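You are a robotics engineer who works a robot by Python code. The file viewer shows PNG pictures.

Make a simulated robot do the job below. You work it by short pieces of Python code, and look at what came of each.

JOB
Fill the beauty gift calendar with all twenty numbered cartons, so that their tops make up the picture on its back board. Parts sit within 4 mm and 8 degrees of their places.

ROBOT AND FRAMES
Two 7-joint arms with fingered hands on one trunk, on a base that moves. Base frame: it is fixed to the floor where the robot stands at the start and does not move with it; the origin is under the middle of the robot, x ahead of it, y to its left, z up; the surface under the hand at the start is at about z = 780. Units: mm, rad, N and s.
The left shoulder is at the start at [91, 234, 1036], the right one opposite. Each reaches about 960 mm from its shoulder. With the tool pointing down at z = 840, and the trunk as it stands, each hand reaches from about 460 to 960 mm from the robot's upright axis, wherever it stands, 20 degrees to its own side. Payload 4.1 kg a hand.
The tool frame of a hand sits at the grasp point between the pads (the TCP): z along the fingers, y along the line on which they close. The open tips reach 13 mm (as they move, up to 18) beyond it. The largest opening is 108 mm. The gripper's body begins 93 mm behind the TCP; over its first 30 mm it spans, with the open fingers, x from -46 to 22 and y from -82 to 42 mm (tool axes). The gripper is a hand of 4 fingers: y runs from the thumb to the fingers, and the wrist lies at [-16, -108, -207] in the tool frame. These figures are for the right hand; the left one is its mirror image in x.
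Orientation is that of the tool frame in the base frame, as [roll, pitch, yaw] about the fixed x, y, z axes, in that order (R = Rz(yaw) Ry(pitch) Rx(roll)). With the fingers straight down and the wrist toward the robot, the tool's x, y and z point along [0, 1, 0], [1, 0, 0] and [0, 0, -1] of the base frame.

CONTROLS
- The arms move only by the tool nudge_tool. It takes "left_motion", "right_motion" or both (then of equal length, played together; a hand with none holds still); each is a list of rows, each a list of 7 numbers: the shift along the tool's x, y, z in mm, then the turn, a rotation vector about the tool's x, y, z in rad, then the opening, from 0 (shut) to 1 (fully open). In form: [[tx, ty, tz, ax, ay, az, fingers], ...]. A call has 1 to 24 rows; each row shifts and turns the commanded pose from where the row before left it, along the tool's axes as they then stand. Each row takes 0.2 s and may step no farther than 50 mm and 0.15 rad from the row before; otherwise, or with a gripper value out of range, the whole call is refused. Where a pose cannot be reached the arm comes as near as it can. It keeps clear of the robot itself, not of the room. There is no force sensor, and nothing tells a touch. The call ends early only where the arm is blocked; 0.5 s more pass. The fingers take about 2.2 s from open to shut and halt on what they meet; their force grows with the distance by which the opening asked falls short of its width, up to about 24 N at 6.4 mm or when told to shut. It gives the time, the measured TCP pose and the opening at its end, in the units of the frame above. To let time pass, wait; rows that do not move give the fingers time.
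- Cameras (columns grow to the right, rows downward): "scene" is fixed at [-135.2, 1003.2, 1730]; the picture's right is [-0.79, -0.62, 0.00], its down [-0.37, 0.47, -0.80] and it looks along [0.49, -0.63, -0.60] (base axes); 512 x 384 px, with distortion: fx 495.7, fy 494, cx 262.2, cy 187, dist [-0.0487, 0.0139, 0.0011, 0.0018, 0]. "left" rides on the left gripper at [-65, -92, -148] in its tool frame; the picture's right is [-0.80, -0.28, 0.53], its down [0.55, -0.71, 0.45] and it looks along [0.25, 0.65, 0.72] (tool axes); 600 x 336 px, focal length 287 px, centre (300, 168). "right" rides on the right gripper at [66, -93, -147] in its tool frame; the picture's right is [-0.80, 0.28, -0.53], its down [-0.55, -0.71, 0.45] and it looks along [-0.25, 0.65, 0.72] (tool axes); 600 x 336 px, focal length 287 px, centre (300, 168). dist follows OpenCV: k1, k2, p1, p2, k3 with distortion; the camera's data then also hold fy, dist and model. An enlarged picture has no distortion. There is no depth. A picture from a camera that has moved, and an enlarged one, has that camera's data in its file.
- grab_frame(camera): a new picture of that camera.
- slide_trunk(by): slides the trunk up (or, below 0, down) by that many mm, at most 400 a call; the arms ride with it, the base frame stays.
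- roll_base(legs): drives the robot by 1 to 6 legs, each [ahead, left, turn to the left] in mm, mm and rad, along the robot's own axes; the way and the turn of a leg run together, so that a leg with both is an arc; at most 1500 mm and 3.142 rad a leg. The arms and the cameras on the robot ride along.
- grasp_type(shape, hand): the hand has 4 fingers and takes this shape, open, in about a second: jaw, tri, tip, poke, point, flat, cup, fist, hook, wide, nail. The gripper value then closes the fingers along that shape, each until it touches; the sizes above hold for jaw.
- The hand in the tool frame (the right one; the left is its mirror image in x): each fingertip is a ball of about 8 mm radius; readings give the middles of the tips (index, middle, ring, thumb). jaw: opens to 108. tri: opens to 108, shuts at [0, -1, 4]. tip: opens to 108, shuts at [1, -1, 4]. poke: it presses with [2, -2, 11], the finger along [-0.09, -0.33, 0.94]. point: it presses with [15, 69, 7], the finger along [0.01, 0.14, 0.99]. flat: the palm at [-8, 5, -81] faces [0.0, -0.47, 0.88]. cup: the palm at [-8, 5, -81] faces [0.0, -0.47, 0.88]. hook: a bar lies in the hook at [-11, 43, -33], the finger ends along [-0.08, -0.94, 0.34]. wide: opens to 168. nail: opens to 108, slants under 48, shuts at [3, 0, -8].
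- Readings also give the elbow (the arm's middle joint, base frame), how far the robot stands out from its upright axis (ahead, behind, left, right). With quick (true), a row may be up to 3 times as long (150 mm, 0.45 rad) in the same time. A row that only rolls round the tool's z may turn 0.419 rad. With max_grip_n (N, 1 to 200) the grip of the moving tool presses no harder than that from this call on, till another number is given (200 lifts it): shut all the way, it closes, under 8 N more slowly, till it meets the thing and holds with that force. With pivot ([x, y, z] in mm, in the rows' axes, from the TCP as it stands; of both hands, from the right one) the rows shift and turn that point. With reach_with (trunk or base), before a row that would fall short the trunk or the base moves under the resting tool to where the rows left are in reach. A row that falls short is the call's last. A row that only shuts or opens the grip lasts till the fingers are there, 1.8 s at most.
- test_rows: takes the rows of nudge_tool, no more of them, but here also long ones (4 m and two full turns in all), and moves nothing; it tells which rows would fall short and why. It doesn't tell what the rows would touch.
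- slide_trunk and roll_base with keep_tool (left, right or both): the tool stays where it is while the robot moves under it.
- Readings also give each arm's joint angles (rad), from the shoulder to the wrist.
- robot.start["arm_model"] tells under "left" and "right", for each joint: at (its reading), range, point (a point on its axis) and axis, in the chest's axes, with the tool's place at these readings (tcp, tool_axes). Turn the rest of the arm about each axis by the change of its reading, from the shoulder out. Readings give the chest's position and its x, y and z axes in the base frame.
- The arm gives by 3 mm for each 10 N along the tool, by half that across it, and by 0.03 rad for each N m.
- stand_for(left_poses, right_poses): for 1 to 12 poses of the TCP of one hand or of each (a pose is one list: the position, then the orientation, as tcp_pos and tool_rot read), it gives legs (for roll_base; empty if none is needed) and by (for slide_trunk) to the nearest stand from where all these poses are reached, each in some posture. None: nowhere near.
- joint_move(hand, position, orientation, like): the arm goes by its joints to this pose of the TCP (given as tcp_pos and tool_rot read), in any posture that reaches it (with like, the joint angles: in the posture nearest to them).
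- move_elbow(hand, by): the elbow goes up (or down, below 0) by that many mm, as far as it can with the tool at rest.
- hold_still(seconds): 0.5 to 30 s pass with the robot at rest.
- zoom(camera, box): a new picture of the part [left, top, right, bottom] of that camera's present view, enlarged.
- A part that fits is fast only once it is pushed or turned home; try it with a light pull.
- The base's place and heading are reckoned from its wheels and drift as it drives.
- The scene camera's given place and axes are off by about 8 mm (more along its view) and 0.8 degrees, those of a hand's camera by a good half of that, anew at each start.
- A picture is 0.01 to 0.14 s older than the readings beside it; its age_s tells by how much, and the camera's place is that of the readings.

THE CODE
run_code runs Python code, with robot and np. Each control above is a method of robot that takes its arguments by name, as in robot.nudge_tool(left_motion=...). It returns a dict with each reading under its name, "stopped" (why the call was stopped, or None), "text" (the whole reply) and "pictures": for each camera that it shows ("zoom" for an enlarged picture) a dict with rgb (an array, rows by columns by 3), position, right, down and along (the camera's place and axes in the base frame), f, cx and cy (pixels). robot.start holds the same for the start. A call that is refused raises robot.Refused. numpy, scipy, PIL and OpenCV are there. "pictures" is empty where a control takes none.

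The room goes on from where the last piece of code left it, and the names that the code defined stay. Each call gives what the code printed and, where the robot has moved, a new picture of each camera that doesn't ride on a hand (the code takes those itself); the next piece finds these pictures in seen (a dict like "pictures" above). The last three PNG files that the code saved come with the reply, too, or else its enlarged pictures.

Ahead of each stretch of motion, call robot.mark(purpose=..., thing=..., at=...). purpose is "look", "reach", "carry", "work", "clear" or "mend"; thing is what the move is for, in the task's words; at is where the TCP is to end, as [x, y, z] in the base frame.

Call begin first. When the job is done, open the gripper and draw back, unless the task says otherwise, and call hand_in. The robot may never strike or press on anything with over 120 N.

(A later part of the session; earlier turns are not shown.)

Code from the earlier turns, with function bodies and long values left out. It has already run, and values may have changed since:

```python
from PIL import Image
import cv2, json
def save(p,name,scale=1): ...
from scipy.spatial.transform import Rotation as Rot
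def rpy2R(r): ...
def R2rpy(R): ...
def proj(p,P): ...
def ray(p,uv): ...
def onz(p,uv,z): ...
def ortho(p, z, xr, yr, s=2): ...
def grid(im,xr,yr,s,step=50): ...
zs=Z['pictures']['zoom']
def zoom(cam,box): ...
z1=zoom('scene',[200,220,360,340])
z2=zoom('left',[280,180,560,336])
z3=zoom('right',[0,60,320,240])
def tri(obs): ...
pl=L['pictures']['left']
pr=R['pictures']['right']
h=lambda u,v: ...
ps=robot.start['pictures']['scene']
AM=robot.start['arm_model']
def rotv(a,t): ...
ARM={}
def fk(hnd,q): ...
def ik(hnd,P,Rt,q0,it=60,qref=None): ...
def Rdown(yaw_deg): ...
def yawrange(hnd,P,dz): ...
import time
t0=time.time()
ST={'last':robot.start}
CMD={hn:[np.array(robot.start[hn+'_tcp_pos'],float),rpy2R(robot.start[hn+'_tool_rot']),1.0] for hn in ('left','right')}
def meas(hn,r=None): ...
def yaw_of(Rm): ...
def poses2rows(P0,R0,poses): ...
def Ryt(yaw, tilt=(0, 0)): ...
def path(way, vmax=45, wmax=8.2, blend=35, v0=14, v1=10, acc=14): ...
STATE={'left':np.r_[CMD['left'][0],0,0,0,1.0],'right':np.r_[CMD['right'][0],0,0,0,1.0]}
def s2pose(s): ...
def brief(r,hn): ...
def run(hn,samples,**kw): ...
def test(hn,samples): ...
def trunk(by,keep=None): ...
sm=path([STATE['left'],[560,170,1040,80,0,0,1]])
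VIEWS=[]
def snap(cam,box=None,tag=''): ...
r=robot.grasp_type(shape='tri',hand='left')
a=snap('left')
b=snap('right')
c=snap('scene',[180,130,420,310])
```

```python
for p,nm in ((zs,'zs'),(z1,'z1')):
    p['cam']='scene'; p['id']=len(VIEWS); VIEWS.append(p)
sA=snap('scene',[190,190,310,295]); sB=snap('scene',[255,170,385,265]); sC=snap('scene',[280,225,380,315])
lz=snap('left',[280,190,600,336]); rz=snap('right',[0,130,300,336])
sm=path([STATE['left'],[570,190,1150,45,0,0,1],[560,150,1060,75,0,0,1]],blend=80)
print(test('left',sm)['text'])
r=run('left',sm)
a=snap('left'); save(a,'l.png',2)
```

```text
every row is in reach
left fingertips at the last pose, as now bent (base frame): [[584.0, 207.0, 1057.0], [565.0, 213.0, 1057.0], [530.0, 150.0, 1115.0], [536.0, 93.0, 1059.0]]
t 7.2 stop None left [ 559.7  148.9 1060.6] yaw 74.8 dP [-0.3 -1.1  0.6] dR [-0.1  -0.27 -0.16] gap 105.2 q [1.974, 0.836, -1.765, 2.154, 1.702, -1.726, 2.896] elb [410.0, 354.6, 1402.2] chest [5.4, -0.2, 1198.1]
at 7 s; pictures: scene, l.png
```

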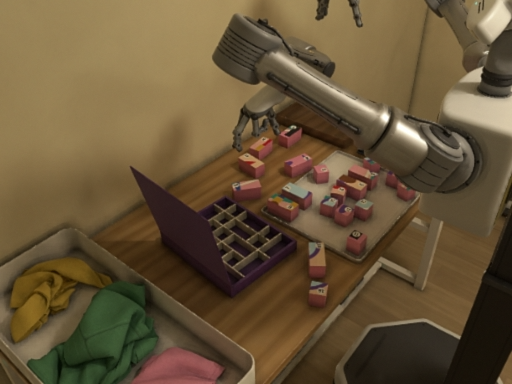

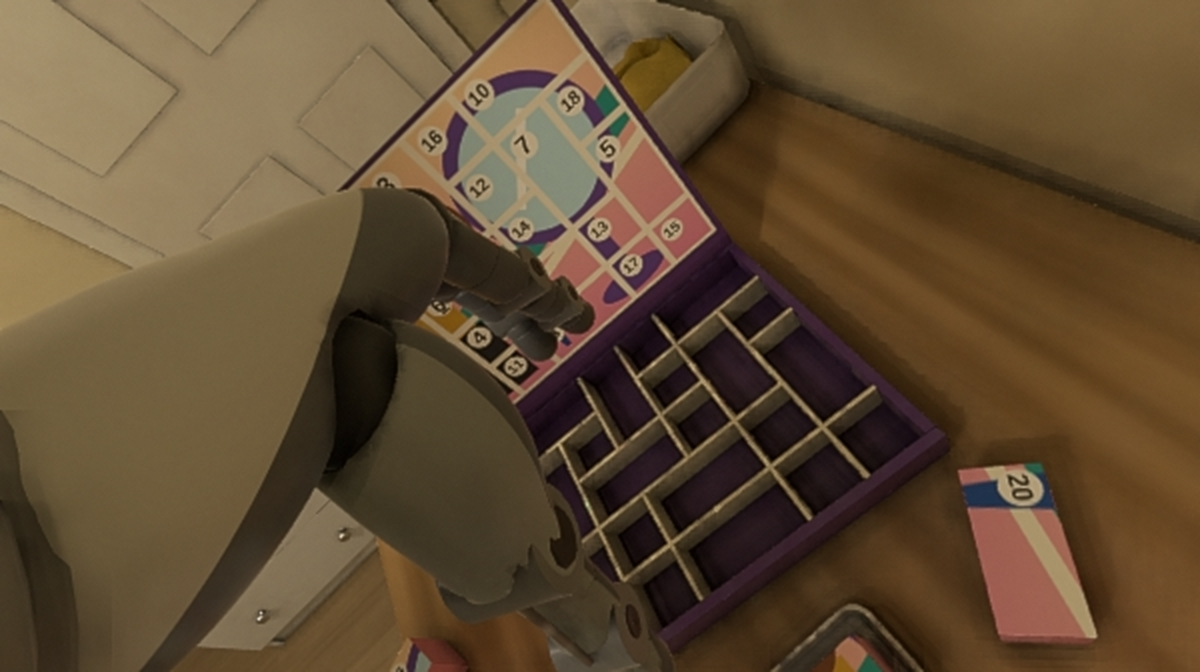

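```python
l1=snap('left',[160,0,400,210]); save(l1,'z1.png',2)
l2=snap('left',[250,110,490,336]); save(l2,'z2.png',2)
l3=snap('left',[380,190,600,336])
sD=snap('scene',[225,115,345,205]); sE=snap('scene',[320,140,430,225]); sF=snap('scene',[120,155,300,300])
sG=snap('scene',[190,110,440,320]); save(sG,'s.png',2)
print([(v['id'],v['cam'],v['rgb'].shape,round(v['f'])) for v in VIEWS])
```

```text
[(0, 'left', (336, 600, 3), 287), (1, 'left', (336, 600, 3), 615), (2, 'right', (336, 600, 3), 287), (3, 'right', (336, 600, 3), 536), (4, 'left', (336, 600, 3), 287), (5, 'right', (336, 600, 3), 287), (6, 'scene', (384, 512, 3), 1049), (7, 'scene', (384, 512, 3), 1258), (8, 'scene', (384, 512, 3), 1571), (9, 'scene', (384, 512, 3), 1801), (10, 'scene', (384, 512, 3), 1947), (11, 'scene', (384, 512, 3), 2097), (12, 'left', (336, 600, 3), 538), (13, 'right', (336, 600, 3), 468), (14, 'left', (336, 600, 3), 287), (15, 'left', (336, 600, 3), 459), (16, 'left', (336, 600, 3), 426), (17, 'left', (336, 600, 3), 660), (18, 'scene', (384, 512, 3), 2103), (19, 'scene', (384, 512, 3), 2221), (20, 'scene', (384, 512, 3), 1300), (21, 'scene', (384, 512, 3), 897)]
at 7 s; pictures: z1.png, z2.png, s.png
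```

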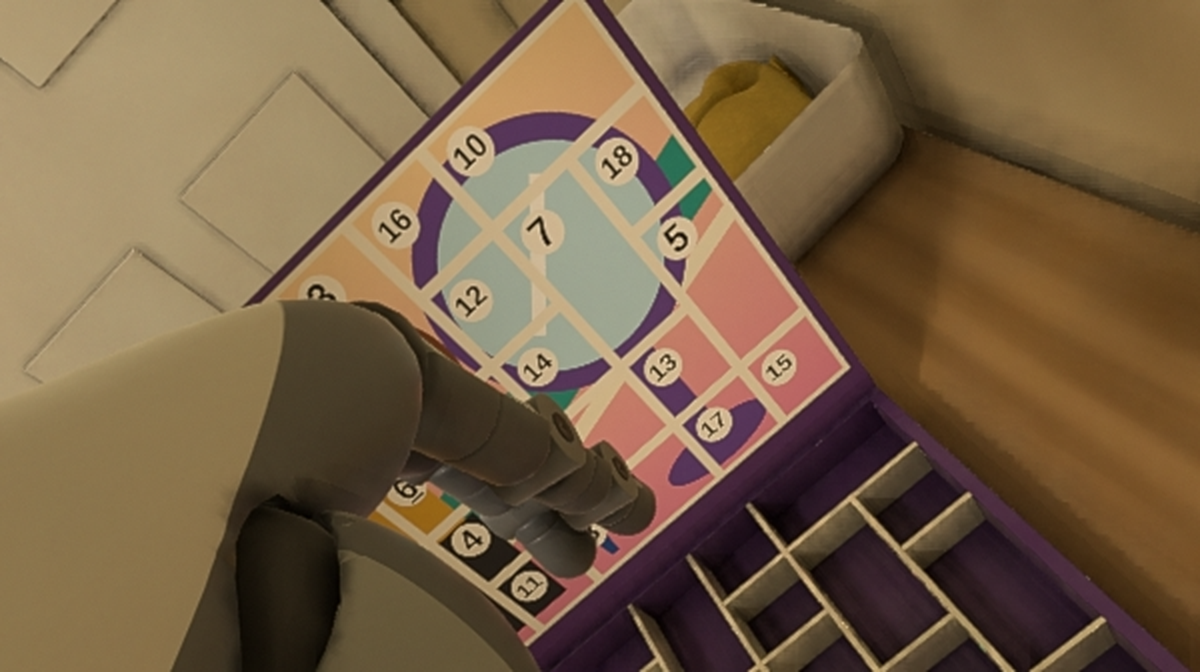

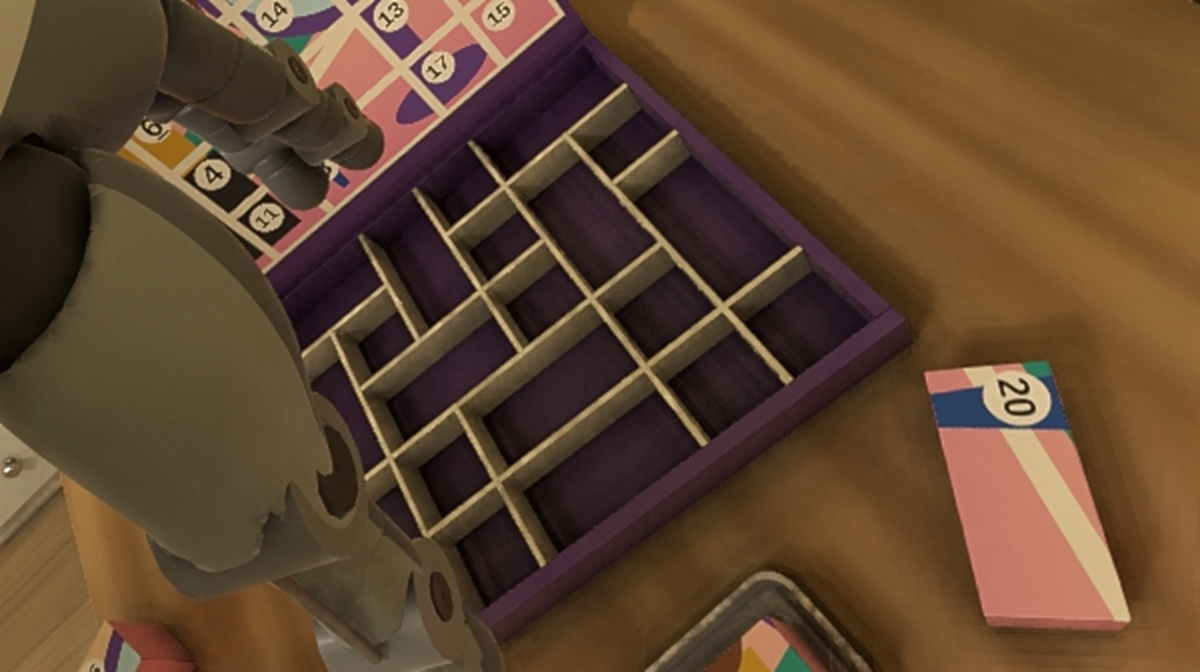

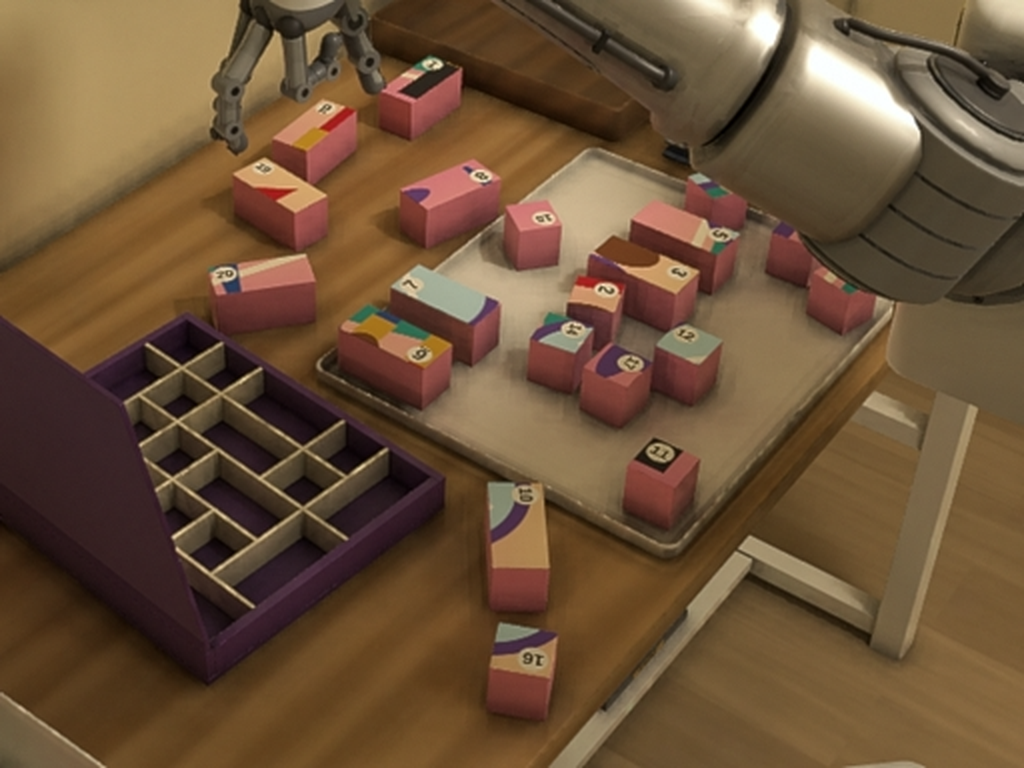

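```python
from scipy.optimize import least_squares
# stops: group hand views by identical tool pose
def stopkey(v): return (v['cam'],)+tuple(np.round(v['tP'],2)) if v['cam']!='scene' else None
HE={'left':np.zeros(6),'right':np.zeros(6),'scene':np.zeros(6)}   # dt (cam frame), drot (cam frame)
SD={}  # per-stop tool deviation (base frame dP, drot)
def cam(v,he=None,sd=None):
    he=HE[v['cam']] if he is None else he
    C=np.stack([v['right'],v['down'],v['along']],1); U,_,Vt=np.linalg.svd(C); C=U@Vt
    pos=v['position']+C@he[:3]; C=C@Rot.from_rotvec(he[3:]).as_matrix()
    if v['cam']!='scene':
        sd=SD.get(stopkey(v),np.zeros(6)) if sd is None else sd
        D=Rot.from_rotvec(sd[3:]).as_matrix(); pos=v['tP']+sd[:3]+D@(pos-v['tP']); C=D@C
    q=dict(v); q['position']=pos; q['right'],q['down'],q['along']=C.T
    return q
def node(T,i,j,dz=0):
    # T: x,y (centre), yaw deg, pitch, ztop
    a=np.radians(T[2]); u=(np.asarray(i,float)-3)*T[3]; w=(2.5-np.asarray(j,float))*T[3]
    return np.stack([T[0]+u*np.cos(a)-w*np.sin(a),T[1]+u*np.sin(a)+w*np.cos(a),T[4]+dz+0*u],-1)
man={1:{(5,1):(387,450),(4,1):(428,582),(5,3):(623,364),(4,3):(686,496),(5,4):(753,312),(4,4):(830,451),(5,2):(500,403),(4,2):(556,543)},
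16:{(5,1):(567,136),(4,1):(508,185),(3,1):(450,233),(5,2):(612,188),(5,3):(660,243),(4,2):(546,240),(4,3):(594,299),(5,4):(722,307),(4,4):(646,369),(3,2):(481,290),(3,3):(525,348),(2,2):(420,341),(2,3):(459,407),(2,4):(497,482),(1,4):(428,536),(1,3):(389,459),(1,1):(335,333)},
6:{(5,4):(190,346),(4,4):(237,377),(4,3):(188,407),(2,4):(333,439),(1,3):(332,510),(1,1):(225,586)},
21:{(5,4):(185,367),(4,4):(222,394),(4,3):(178,422),(2,4):(302,447),(1,3):(303,510)}}
def f(x):
    T=x[:5];res=[]
    for vid,d in man.items():
        v=VIEWS[vid]; c=cam(v,x[5:11] if v['cam']=='left' else x[11:17])
        ij=np.array(list(d.keys())); uv=np.array(list(d.values()))/2
        res.append((proj(c,node(T,ij[:,0],ij[:,1]))-uv).ravel())
    res.append(x[5:8]/3);res.append(x[8:11]/0.006);res.append(x[11:14]/6);res.append(x[14:17]/0.01)
    return np.concatenate(res)
s=least_squares(f,np.r_[560,285,-6.5,46,808,np.zeros(12)],x_scale=np.r_[[1]*8,[.002]*3,[1]*3,[.002]*3])
print(s.x.round(4)); print(s.fun.round(1))
TR=s.x[:5].copy(); HE['left']=s.x[5:11].copy(); HE['scene']=s.x[11:17].copy()
xr=(200,850);yr=(-340,340)
o=ortho(cam(VIEWS[21]),826,xr,yr,1.6); o2=ortho(cam(VIEWS[7]),826,xr,yr,1.6)
m=np.zeros(o.shape[:2],bool); m[:,int((340+190)*1.6):]=True; m&=o2.sum(2)>0; o[m]=o2[m]
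Image.fromarray(grid(o,xr,yr,1.6)).save('o.png')
```

```text
[ 5.528778e+02  2.866806e+02 -6.686700e+00  4.538070e+01  8.129161e+02
  2.411300e+00 -7.410000e-02 -1.440600e+00  1.800000e-03  1.000000e-04
 -1.600000e-03 -1.695800e+00 -6.299000e-01 -5.201000e-01  3.000000e-04
 -3.800000e-03  4.700000e-03]
[-0.5 -0.6  1.1 -0.5 -0.1 -1.1  0.4  0.7  0.3  0.8 -0.2 -0.   0.2  1.9
 -1.  -1.1 -0.1 -0.  -1.1  0.9 -1.7  1.6 -0.  -1.3  1.9 -0.4  0.2 -0.5
 -0.7 -0.2  0.7  0.4 -0.  -0.8  0.8  0.4 -0.7  2.6  0.3  0.2 -1.1 -0.4
  0.7 -0.6  0.  -0.5  1.4 -0.6 -1.2 -0.9  1.  -0.5  0.  -0.9 -0.8  0.2
 -0.3  0.2  0.1 -0.3 -0.3 -0.1 -0.8  0.7 -0.   0.2  0.3 -0.   0.8  1.1
  0.1 -0.4  0.8 -0.  -0.5  0.3  0.  -0.3 -0.3 -0.1 -0.1  0.  -0.4  0.5]
at 7 s; pictures: o.png
```

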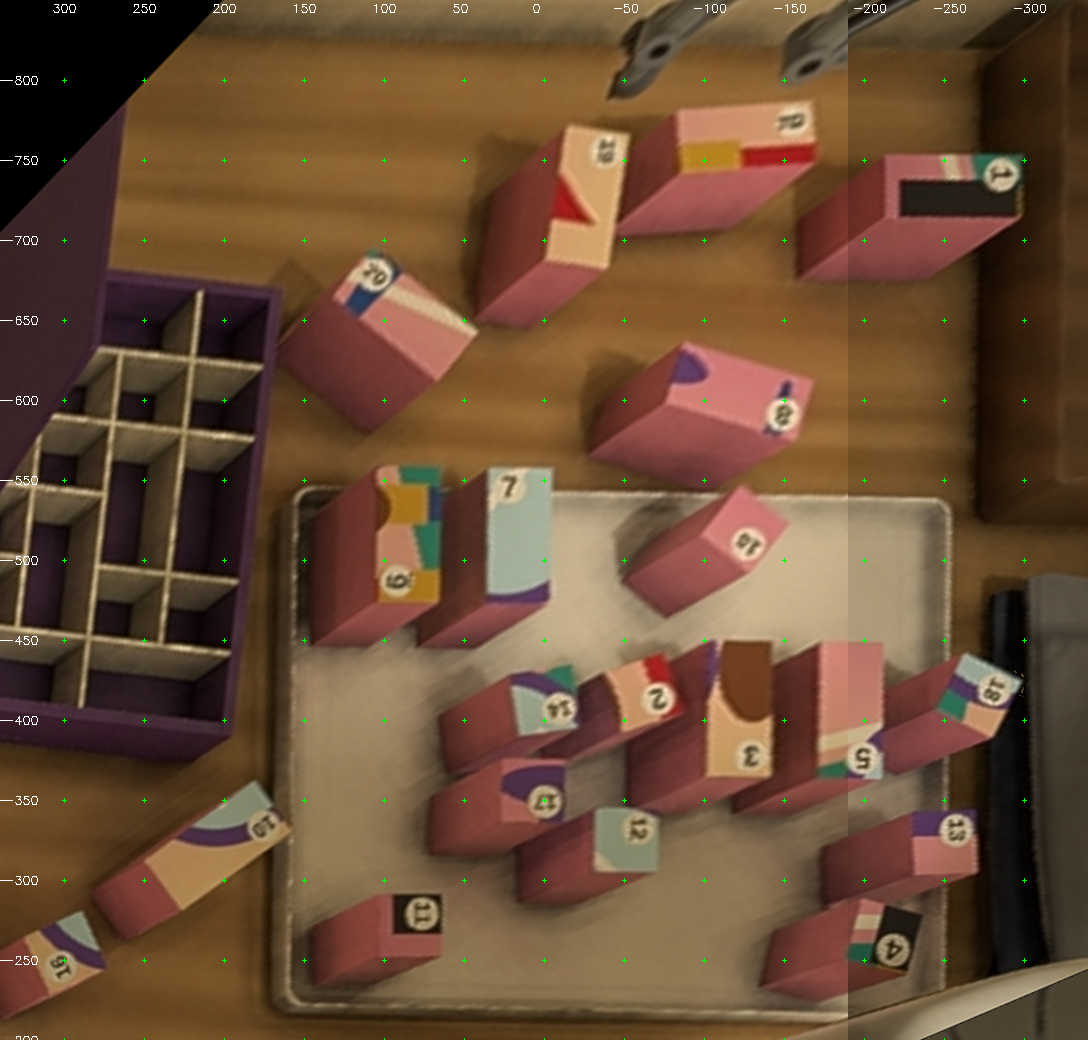

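```python
# num: (col,row,w,h) in the grid
LAY={19:(0,0,2,1),3:(2,0,1,2),16:(3,0,1,1),10:(4,0,2,1),9:(0,1,1,2),2:(1,1,1,1),12:(3,1,1,1),7:(4,1,1,2),18:(5,1,1,1),
6:(1,2,2,1),14:(3,2,1,1),5:(5,2,1,2),1:(0,3,1,2),4:(1,3,1,1),20:(2,3,2,1),13:(4,3,1,1),11:(1,4,1,1),8:(2,4,2,1),17:(4,4,1,1),15:(5,4,1,1)}
G=-np.ones((5,6),int)
for n,(c,r,w,hh) in LAY.items():
    assert (G[r:r+hh,c:c+w]<0).all(); G[r:r+hh,c:c+w]=n
print(G)
init={20:(652,87,-127),19:(727,-28,172),9:(764,-127,-176),1:(734,-256,180),8:(605,-123,74),15:(519,-125,53),6:(516,85,0),7:(516,15,-90),14:(412,0,98),2:(419,-63,110),3:(407,-122,90),5:(406,-192,90),18:(414,-273,153),17:(356,7,90),12:(325,-51,180),13:(323,-251,180),4:(266,-213,77),11:(272,83,180),10:(321,203,125),16:(255,301,27)}
ONTRAY={15,6,7,14,2,3,5,18,17,12,13,4,11}
CT={n:np.array(v,float) for n,v in init.items()}
DIM=np.array([40.,85.4,44.,826.,827.])  # short, long, height, ztop on table, ztop on metal tray
def half(n,D=None):
    D=DIM if D is None else D
    return np.array([D[LAY[n][2]-1]/2,D[LAY[n][3]-1]/2,D[2]/2])
def Rz(d):
    a=np.radians(d); return np.array([[np.cos(a),-np.sin(a),0],[np.sin(a),np.cos(a),0],[0,0,1]])
def boxpose(n,c=None,D=None):
    D=DIM if D is None else D; c=CT[n] if c is None else c
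    return np.array([c[0],c[1],D[4 if n in ONTRAY else 3]-D[2]/2]),Rz(c[2]),half(n,D)
def box_samples(pose,campos,k=8):
    # unit-box samples on the visible edges: (pt, direction)
    P,Rm,hf=pose; cl=Rm.T@(campos-P); vis=lambda ax,sg: sg*cl[ax]>hf[ax]+6
    out=[]
    for ax in range(3):
        o=[a for a in range(3) if a!=ax]
        for s1 in (-1,1):
            for s2 in (-1,1):
                if not (vis(o[0],s1) or vis(o[1],s2)): continue
                kk=int(k*hf[ax]/20)
                for t in np.linspace(-1+4/hf[ax],1-4/hf[ax],kk):
                    p=np.zeros(3);p[ax]=t;p[o[0]]=s1;p[o[1]]=s2;d=np.zeros(3);d[ax]=1; out.append(np.r_[p,d])
    return np.array(out)
def occl(Pw,campos,boxes,eps=0.6):
    oc=np.zeros(len(Pw),bool)
    for (P,Rm,hf) in boxes:
        o=Rm.T@(campos-P); e=(Pw-P)@Rm; d=e-o; d[np.abs(d)<1e-9]=1e-9
        t1=(-(hf+eps)-o)/d;t2=((hf+eps)-o)/d
        tn=np.minimum(t1,t2).max(1);tf=np.maximum(t1,t2).min(1)
        oc|=(tn<tf)&(tn<1)&(tf>0)
    return oc
def labimg(v):
    if 'lab' not in v:
        im=cv2.GaussianBlur(v['rgb'].astype(np.float32),(0,0),0.6); v['lab']=im
    return v['lab']
def profiles(v,uv,nrm,S,step=0.25):
    ts=np.arange(-S,S+1e-6,step); tg=np.stack([-nrm[:,1],nrm[:,0]],1); pr=0
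    for o in (-1.5,0,1.5):
        q=uv[:,None,:]+ts[None,:,None]*nrm[:,None,:]+o*tg[:,None,:]-0.5
        pr=pr+cv2.remap(labimg(v),q[...,0].astype(np.float32),q[...,1].astype(np.float32),cv2.INTER_CUBIC,borderMode=cv2.BORDER_REPLICATE)/3
    return ts,pr
def find_edges(v,c,Pw,Dw,S,thr=4.0,ridge=0):
    uv=proj(c,Pw); tg=proj(c,Pw+Dw)-uv; tg/=np.linalg.norm(tg,axis=1)[:,None]+1e-9; nr=np.stack([tg[:,1],-tg[:,0]],1)
    H,W=v['rgb'].shape[:2]; ok=(uv[:,0]>4)&(uv[:,0]<W-4)&(uv[:,1]>4)&(uv[:,1]<H-4)&((Pw-c['position'])@c['along']>20)
    uv=np.where(ok[:,None],uv,0)
    ts,pr=profiles(v,uv,nr,S+1)
    if ridge:
        g=pr.mean(2); k=int(ridge*4); gp=np.pad(g,((0,0),(k,k)),'edge'); g=np.minimum(g-gp[:,:-2*k],g-gp[:,2*k:])
    else:
        g=np.zeros(pr.shape[:2]); g[:,2:-2]=np.linalg.norm(pr[:,4:]-pr[:,:-4],axis=2)
    pk=np.zeros_like(g,bool); pk[:,3:-3]=(g[:,3:-3]>=g[:,2:-4])&(g[:,3:-3]>g[:,4:-2])
    sc=np.where(pk,np.sqrt(np.maximum(g,0))*np.exp(-0.5*(ts/S)**2*1.5),0); i=sc.argmax(1); ar=np.arange(len(i)); i=np.clip(i,1,len(ts)-2)
    a,b,cc=g[ar,i-1],g[ar,i],g[ar,i+1]; den=a-2*b+cc; off=np.where(np.abs(den)>1e-6,0.5*(a-cc)/np.where(np.abs(den)>1e-6,den,1),0)
    t=ts[i]+np.clip(off,-1,1)*0.25
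    ok&=(b>thr)&(sc[ar,i]>0)
    return uv+t[:,None]*nr,nr,ok
def pinkish(v,uv,nr):
    # true where one side of the edge looks like a carton (saturated) and neither is the grey robot
    ts,pr=profiles(v,uv,nr,3,3); return pr
def divider_samples():
    out=[]
    for r in range(5):
        for c in range(6):
            if c<5 and G[r,c]!=G[r,c+1]:
                for t in np.linspace(.15,.85,5): out.append([c+1,r+t,0,1])
            if r<4 and G[r,c]!=G[r+1,c]:
                for t in np.linspace(.15,.85,5): out.append([c+t,r+1,1,0])
    return np.array(out)
DS=divider_samples()
def draw(v,boxes=None,s=2,tray=True,pts=None):
    c=cam(v); im=cv2.resize(v['rgb'],None,fx=s,fy=s,interpolation=cv2.INTER_CUBIC)
    def ln(A,B,col):
        if (A-c['position'])@c['along']<20 or (B-c['position'])@c['along']<20: return
        a,b=(proj(c,A)*s-.5),(proj(c,B)*s-.5)
        if max(np.abs(a).max(),np.abs(b).max())<1e4: cv2.line(im,tuple((a*16).round().astype(int)),tuple((b*16).round().astype(int)),col,1,cv2.LINE_AA,4)
    for (P,Rm,hf) in (boxes if boxes is not None else [boxpose(n) for n in CT]):
        cl=Rm.T@(c['position']-P)
        for ax in range(3):
            o=[a for a in range(3) if a!=ax]
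            for s1 in (-1,1):
                for s2 in (-1,1):
                    if s1*cl[o[0]]>hf[o[0]] or s2*cl[o[1]]>hf[o[1]]:
                        p=np.zeros(3);p[o[0]]=s1;p[o[1]]=s2;q=p.copy();p[ax]=-1;q[ax]=1; ln(P+Rm@(p*hf),P+Rm@(q*hf),(0,255,0))
    if tray:
        for d in DS: ln(node(TR,d[0]-.04*d[2],d[1]-.04*d[3]),node(TR,d[0]+.04*d[2],d[1]+.04*d[3]),(255,0,0))
    if pts is not None:
        for u in pts: cv2.circle(im,tuple((u*s).astype(int)),1,(0,255,255),-1)
    return im
Image.fromarray(draw(VIEWS[21])).save('a.png');Image.fromarray(draw(VIEWS[13])).save('b.png');Image.fromarray(draw(VIEWS[16])).save('c.png')
```

```text
[[19 19  3 16 10 10]
 [ 9  2  3 12  7 18]
 [ 9  6  6 14  7  5]
 [ 1  4 20 20 13  5]
 [ 1 11  8  8 17 15]]
at 7 s; pictures: a.png, b.png, c.png
```

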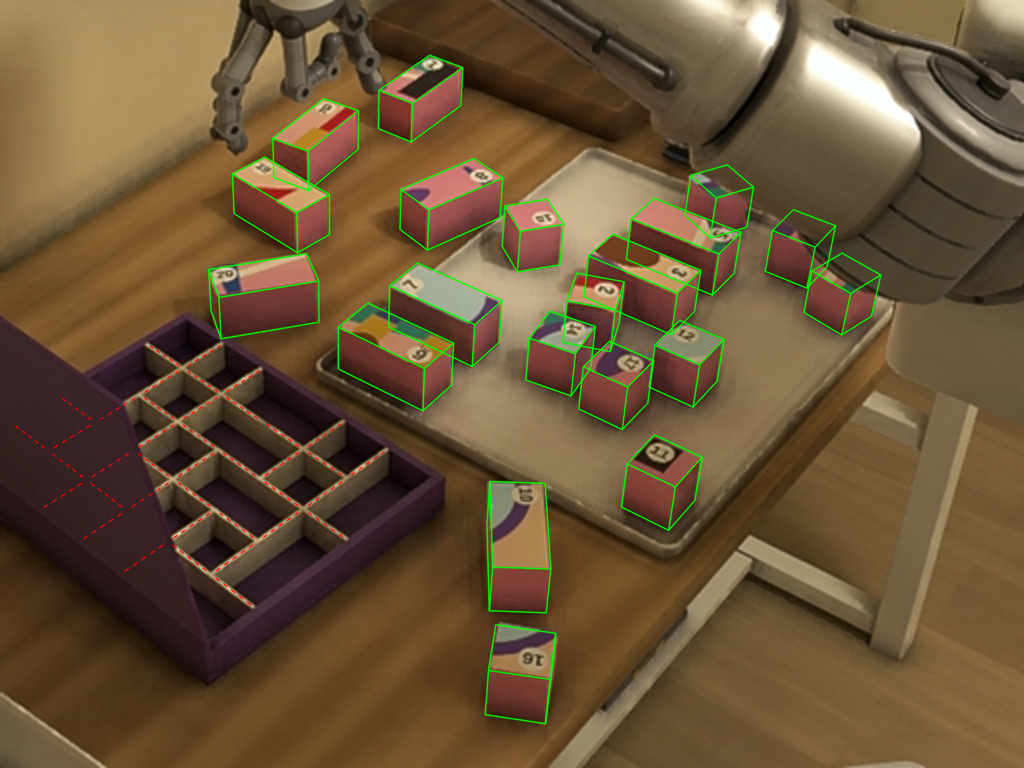

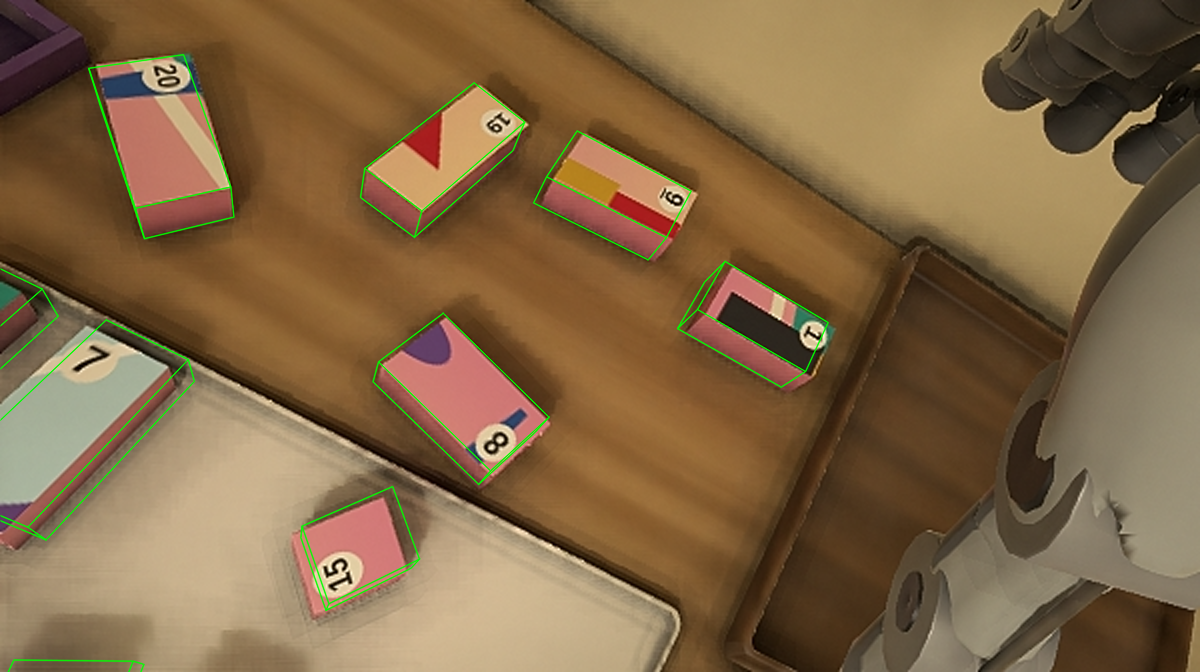

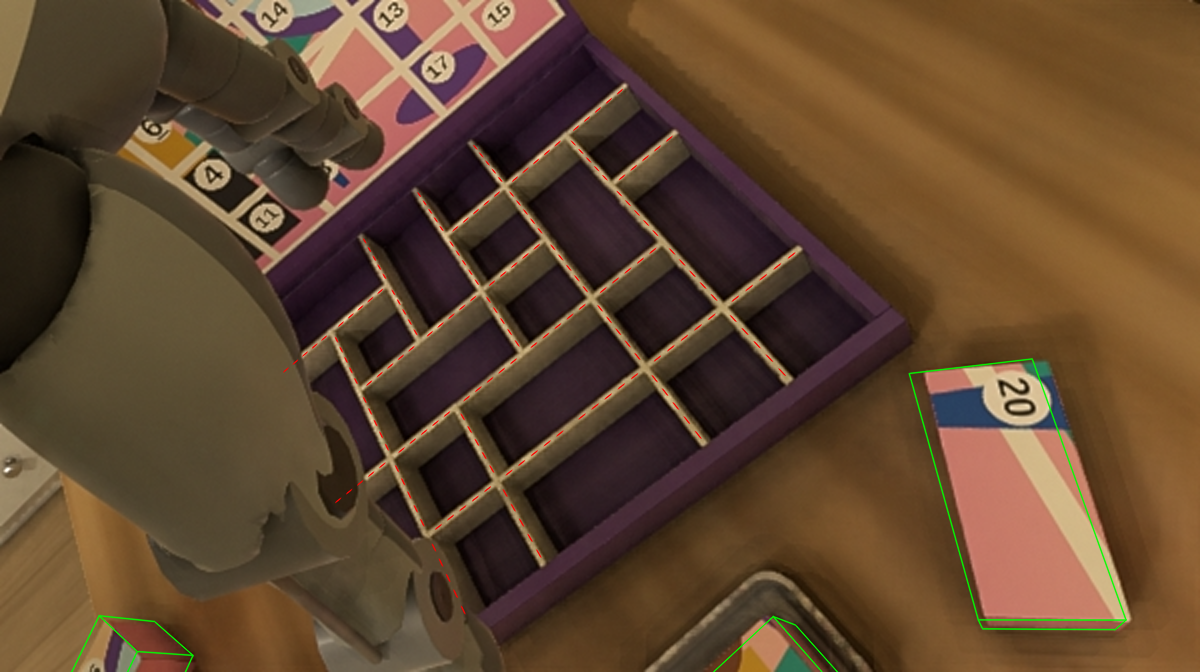

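```python
def solve(blocks,groups,priors,iters=4,cauchy=1.0,verbose=False):
    names=list(blocks); idx={};k=0
    for n in names: idx[n]=slice(k,k+len(blocks[n])); k+=len(blocks[n])
    for it in range(iters):
        H=np.zeros((k,k));b=np.zeros(k); allr=[]
        for deps,fn,wt in groups:
            args=[blocks[d].copy() for d in deps]; r=fn(*args); J=[];cols=[]
            for ai,d in enumerate(deps):
                for j in range(len(args[ai])):
                    if priors[d][1][j]==0: continue
                    e=1e-5; args[ai][j]+=e; J.append((fn(*args)-r)/e); args[ai][j]-=e; cols.append(idx[d].start+j)
            allr.append(r)
            if not J: continue
            J=np.array(J).T; w=wt/(1+(r/cauchy)**2)
            H[np.ix_(cols,cols)]+=J.T@(J*w[:,None]); b[cols]+=J.T@(w*r)
        for n in names:
            mu,sg=priors[n]; sg=np.where(np.array(sg)==0,1e-7,sg); ii=np.arange(idx[n].start,idx[n].stop)
            H[ii,ii]+=1/sg**2; b[ii]+=(blocks[n]-mu)/sg**2
        dd=1/np.sqrt(np.diag(H)); Hn=H*dd*dd[:,None]; dx=-dd*np.linalg.solve(Hn,b*dd)
        for n in names: blocks[n]=blocks[n]+dx[idx[n]]
    cov=np.sqrt(np.diag(np.linalg.inv(Hn)))*dd
    return blocks,{n:cov[idx[n]] for n in names},allr
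MASK={}
def poly(vid,pts,s=2): MASK.setdefault(vid,[]).append(np.array(pts,np.float32)/s)
def masked(v,uv):
    m=np.zeros(len(uv),bool)
    for pg in MASK.get(v['id'],[]): m|=np.array([cv2.pointPolygonTest(pg,(float(a),float(b)),False)>=0 for a,b in uv],bool)
    if v['cam']=='left':   # the hand itself, in full-view pixels
        f=286.9/v['f']; u=(uv-[v['cx'],v['cy']])*f+[300,168]
        pg=np.array([(-5,160),(180,88),(215,92),(275,122),(302,160),(290,200),(295,265),(325,290),(345,340),(-5,340)],np.float32)
        m|=np.array([cv2.pointPolygonTest(pg,(float(a),float(b)),False)>=0 for a,b in u],bool)
    return m
def boardbox():
    Rm=Rz(TR[2])@Rot.from_euler('x',-12,degrees=True).as_matrix()
    return node(TR,3,-0.1)+Rm@np.array([0,2,125]),Rm,np.array([146,3,127.])
def view_groups(v,cartons,Smm,tray=True,boxes=None):
    c=cam(v); gs=[]; key=stopkey(v); cn=v['cam']
    deps0=['he_'+cn]+([key] if key else [])
    def mk(args): return cam(v,args[0],args[1] if key else None)
    boxes=boxes if boxes is not None else {n:boxpose(n) for n in CT}
    used=[]
    for n in cartons:
        pose=boxes[n]; dist=(pose[0]-c['position'])@c['along']
        if dist<50: continue
        u0=proj(c,pose[0]); H,W=v['rgb'].shape[:2]; mg=50*v['f']/dist
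        if not(-mg<u0[0]<W+mg and -mg<u0[1]<H+mg): continue
        sm=box_samples(pose,c['position']); Pw=pose[0]+(sm[:,:3]*pose[2])@pose[1].T; Dw=sm[:,3:]@pose[1].T
        S=max(1.5,Smm*v['f']/dist)
        uv,nr,ok=find_edges(v,c,Pw,Dw,S)
        ok&=~occl(Pw,c['position'],[b for m,b in boxes.items() if m!=n]+[boardbox()])&~masked(v,uv)
        if ok.sum()<6: continue
        def fn(*args,sm=sm[ok],uv=uv[ok],nr=nr[ok],n=n):
            P,Rm,hf=boxpose(n,args[-2],args[-1]); return ((proj(mk(args),P+(sm[:,:3]*hf)@Rm.T)-uv)*nr).sum(1)
        gs.append((deps0+[('c',n),'dim'],fn,0.5)); used.append(uv[ok])
    if tray:
        Pw=node(TR,DS[:,0],DS[:,1]); Dw=(node(TR,DS[:,0]+DS[:,2],DS[:,1]+DS[:,3])-Pw)/45
        dist=np.median(np.linalg.norm(Pw-c['position'],axis=1)); S=max(1.5,Smm*v['f']/dist)
        uv,nr,ok=find_edges(v,c,Pw,Dw,S,thr=8,ridge=max(1.5,1.8*v['f']/dist))
        ok&=~occl(Pw,c['position'],list(boxes.values())+[boardbox()])&~masked(v,uv)
        if ok.sum()>10:
            def fn(*args,ds=DS[ok],uv=uv[ok],nr=nr[ok]): return ((proj(mk(args),node(args[-1],ds[:,0],ds[:,1]))-uv)*nr).sum(1)
            gs.append((deps0+['tr'],fn,0.3)); used.append(uv[ok])
    v['used']=np.concatenate(used) if used else np.zeros((0,2))
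    return gs
def bundle(groups,views,cartons,cauchy=1.0,iters=3):
    global TR,DIM
    B={'tr':TR.copy(),'dim':DIM.copy()}; Pr={'tr':(TR.copy(),[20,20,5,3,20]),'dim':(DIM.copy(),[5]*5)}
    for cn in HE:
        B['he_'+cn]=HE[cn].copy(); Pr['he_'+cn]=(np.zeros(6),[6,6,12,.01,.01,.01] if cn=='scene' else [3.5]*3+[.006]*3)
    for v in views:
        k=stopkey(v)
        if k: B[k]=SD.get(k,np.zeros(6)).copy(); Pr[k]=(np.zeros(6),[.6]*3+[.0012]*3)
    for n in cartons: B[('c',n)]=CT[n].copy(); Pr[('c',n)]=(CT[n].copy(),[10,10,10])
    B,cov,rs=solve(B,groups,Pr,iters=iters,cauchy=cauchy)
    TR=B['tr'];DIM=B['dim']
    for k in B:
        if isinstance(k,str) and k.startswith('he_'): HE[k[3:]]=B[k]
        elif isinstance(k,tuple) and k[0]=='c': CT[k[1]]=B[k]
        elif isinstance(k,tuple): SD[k]=B[k]
    r=np.concatenate(rs); print('n',len(r),'med',np.median(np.abs(r)).round(2),'inl',(np.abs(r)<1).mean().round(2))
    return cov
ALL=list(LAY)
use={1:[20],3:[20,19,9,1,8,7],12:[20,19,9],13:[20,19,9,1,8,7,15],16:[20],17:[20],7:[1,8,15,18,5,3,2,13,4,7],9:[20,6],10:[6,7,14,17,12,11],11:[10,16],18:[1,9,19,20,8,15,7],19:[3,5,12,17,14,2],21:[20,19,9,1,8,15,7,6,14,17,12,11,10,16],20:[]}
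DIM[2]=41;DIM[0]=39;DIM[1]=84
for Smm,cy in ((6,4),(4,2),(2.5,1),(1.5,.7),(1.2,.5)):
    gs=[]
    for vid,cs in use.items(): gs+=view_groups(VIEWS[vid],cs,Smm,tray=vid in (1,12,16,9,20,21))
    cov=bundle(gs,[VIEWS[i] for i in use],ALL,cauchy=cy)
np.set_printoptions(suppress=True,precision=3,linewidth=160)
print(TR,cov['tr']);print(DIM,cov['dim'])
for cn in HE: print(cn,HE[cn][:3],np.degrees(HE[cn][3:]),cov['he_'+cn][:3],np.degrees(cov['he_'+cn][3:]))
for k in SD: print(k[0],SD[k][:3],np.degrees(SD[k][3:]))
for n in sorted(CT): print(n,CT[n].round(1))
Image.fromarray(draw(VIEWS[10])).save('a.png');Image.fromarray(draw(VIEWS[13])).save('b.png');Image.fromarray(draw(VIEWS[16])).save('c.png')
```

```text
n 5625 med 0.36 inl 0.8
n 5669 med 0.24 inl 0.89
n 5638 med 0.18 inl 0.93
n 5611 med 0.15 inl 0.95
n 5593 med 0.14 inl 0.95
[552.328 287.94   -6.723  45.809 815.388] [0.859 0.841 0.17  0.144 2.189]
[ 39.597  85.384  43.931 826.611 827.879] [0.126 0.261 0.177 2.177 2.169]
left [ 0.159 -1.648 -4.981] [ 0.124  0.075 -0.013] [1.595 1.518 1.764] [0.151 0.14  0.144]
right [-0.28   0.234  5.658] [ 0.077 -0.047 -0.146] [1.862 1.745 1.835] [0.145 0.14  0.141]
scene [-4.105  0.972 -8.699] [ 0.147 -0.078  0.391] [3.37  2.313 3.99 ] [0.061 0.13  0.106]
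left [0.043 0.305 0.112] [ 0.027 -0.003  0.008]
right [-0.042 -0.537 -0.335] [-0.05   0.017 -0.012]
left [-0.162 -0.364 -0.271] [-0.033  0.02   0.015]
right [0.142 0.498 0.208] [ 0.048 -0.016  0.017]
left [0.02  0.051 0.283] [ 0.019 -0.002 -0.025]
1 [ 735.1 -261.5  179.6]
2 [415.6 -62.8 107.9]
3 [ 405.3 -123.5   88.9]
4 [ 261.6 -213.5   74.6]
5 [ 404.  -193.5   88.8]
6 [515.4  84.5  -1.1]
7 [514.1  14.6 -91.1]
8 [ 605.8 -126.1   73.3]
9 [ 766.5 -131.2 -176. ]
10 [320.4 203.7 125.7]
11 [269.7  84.2 180. ]
12 [322.9 -51.7 179. ]
13 [ 320.6 -251.7  181.7]
14 [410.6  -1.3  99.4]
15 [ 518.2 -127.6   51.5]
16 [253.5 299.9  24.2]
17 [354.    6.6  88.4]
18 [ 413.3 -274.   152.5]
19 [728.6 -30.8 170.6]
20 [ 654.9   84.7 -129.1]
at 7 s; pictures: a.png, b.png, c.png
```

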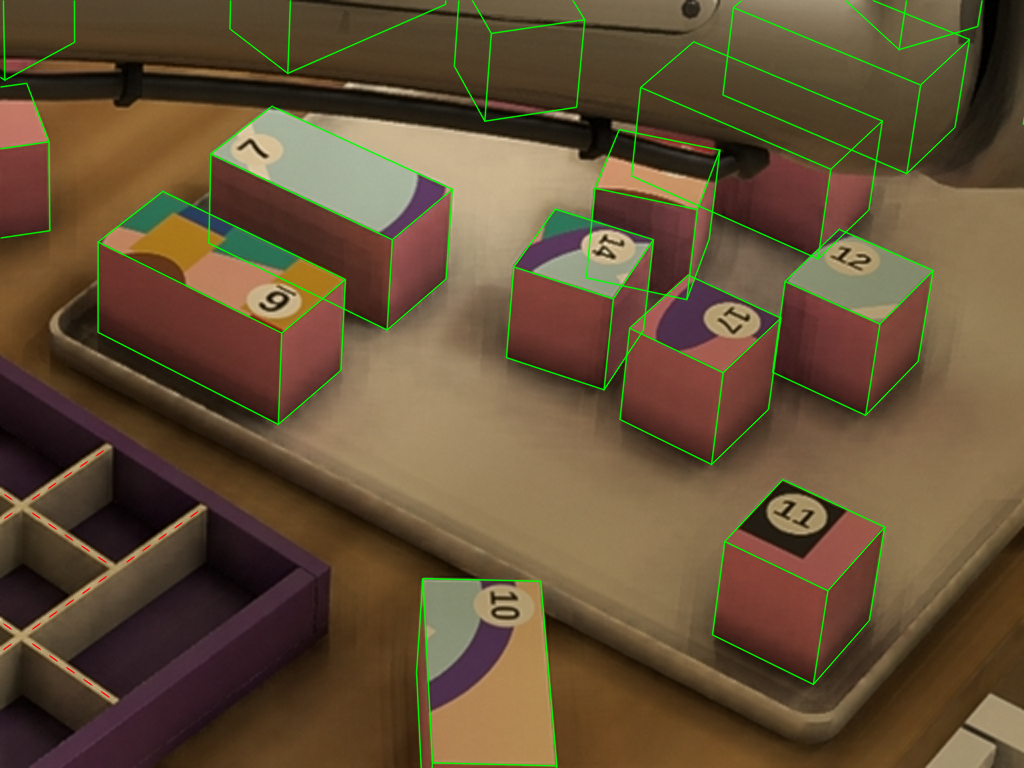

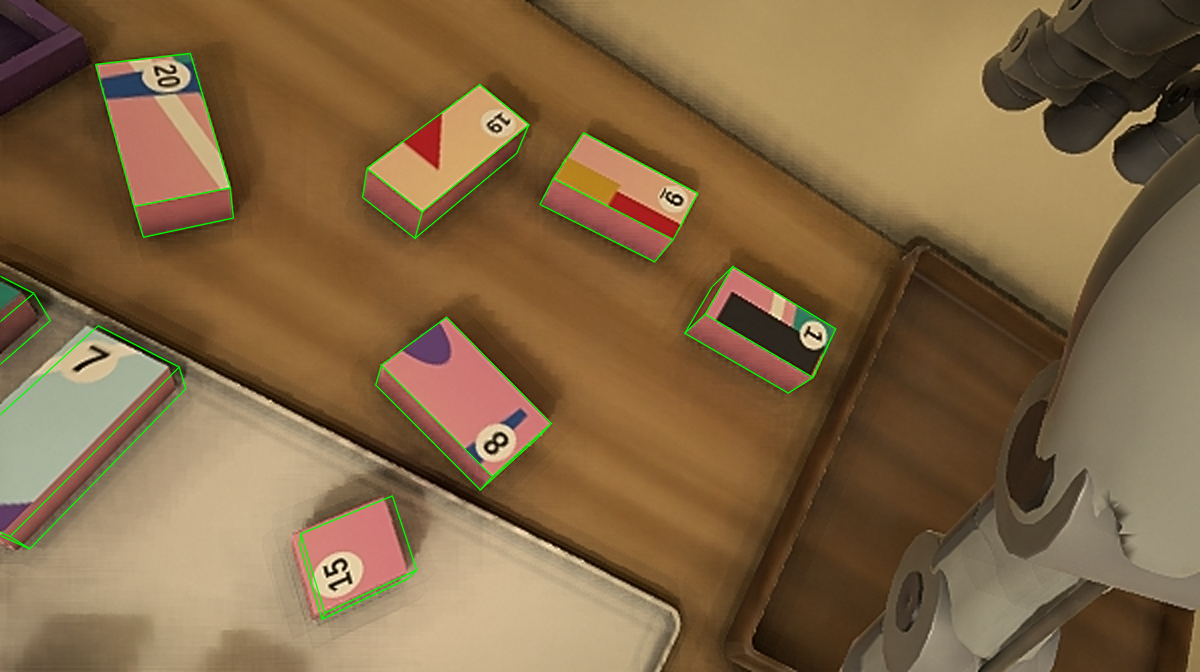

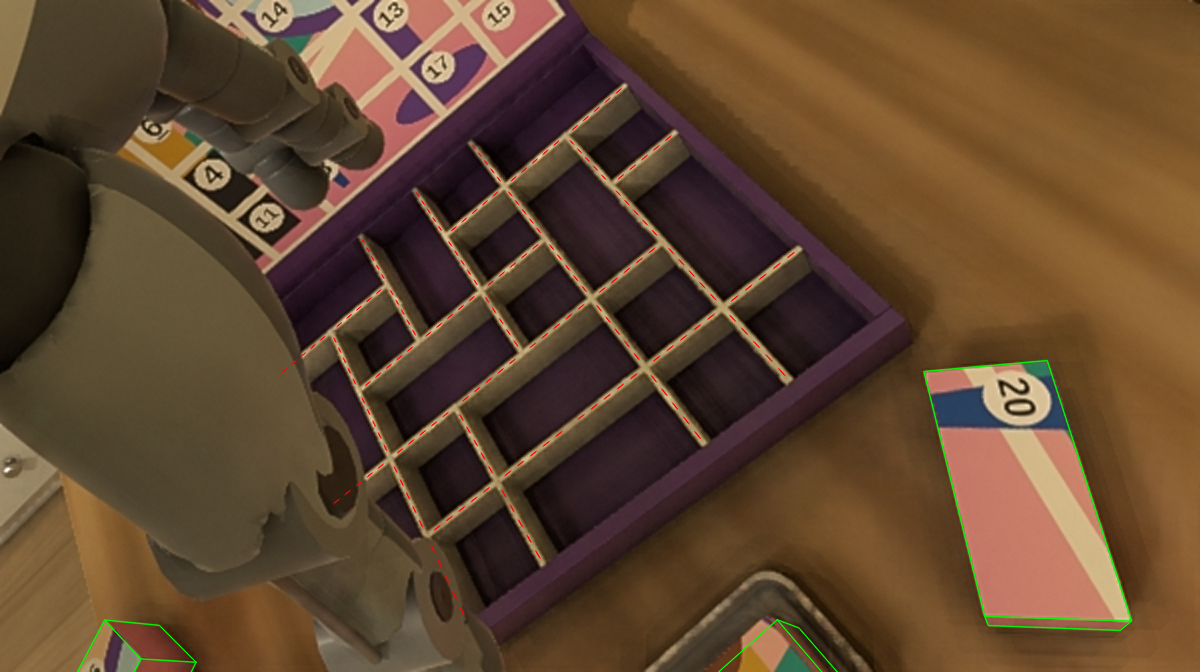

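```python
hz=snap('scene',[215,75,305,160]); save(hz,'a.png',2)
ft=snap('left',[230,125,330,200]); save(ft,'b.png',2)
save(VIEWS[20],'c.png',2)
c=cam(ft); 
for t in ft['tips']:
    P=ft['tP']+ft['tR']@t; print(t,proj(c,P)*2, 8*ft['f']/((P-c['position'])@c['along'])*2)
```

```text
[-10.6  60.8   4.9] [723.394 292.581] 90.62058145562358
[10.  62.   3.9] [533.084 405.855] 88.59905594635964
[ 27.2  -8.  -59.7] [-108.444  950.064] 141.67729387001356
[  6.3 -61.6   1.9] [1029.819 1865.177] 137.95000331230196
at 7 s; pictures: a.png, b.png, c.png
```

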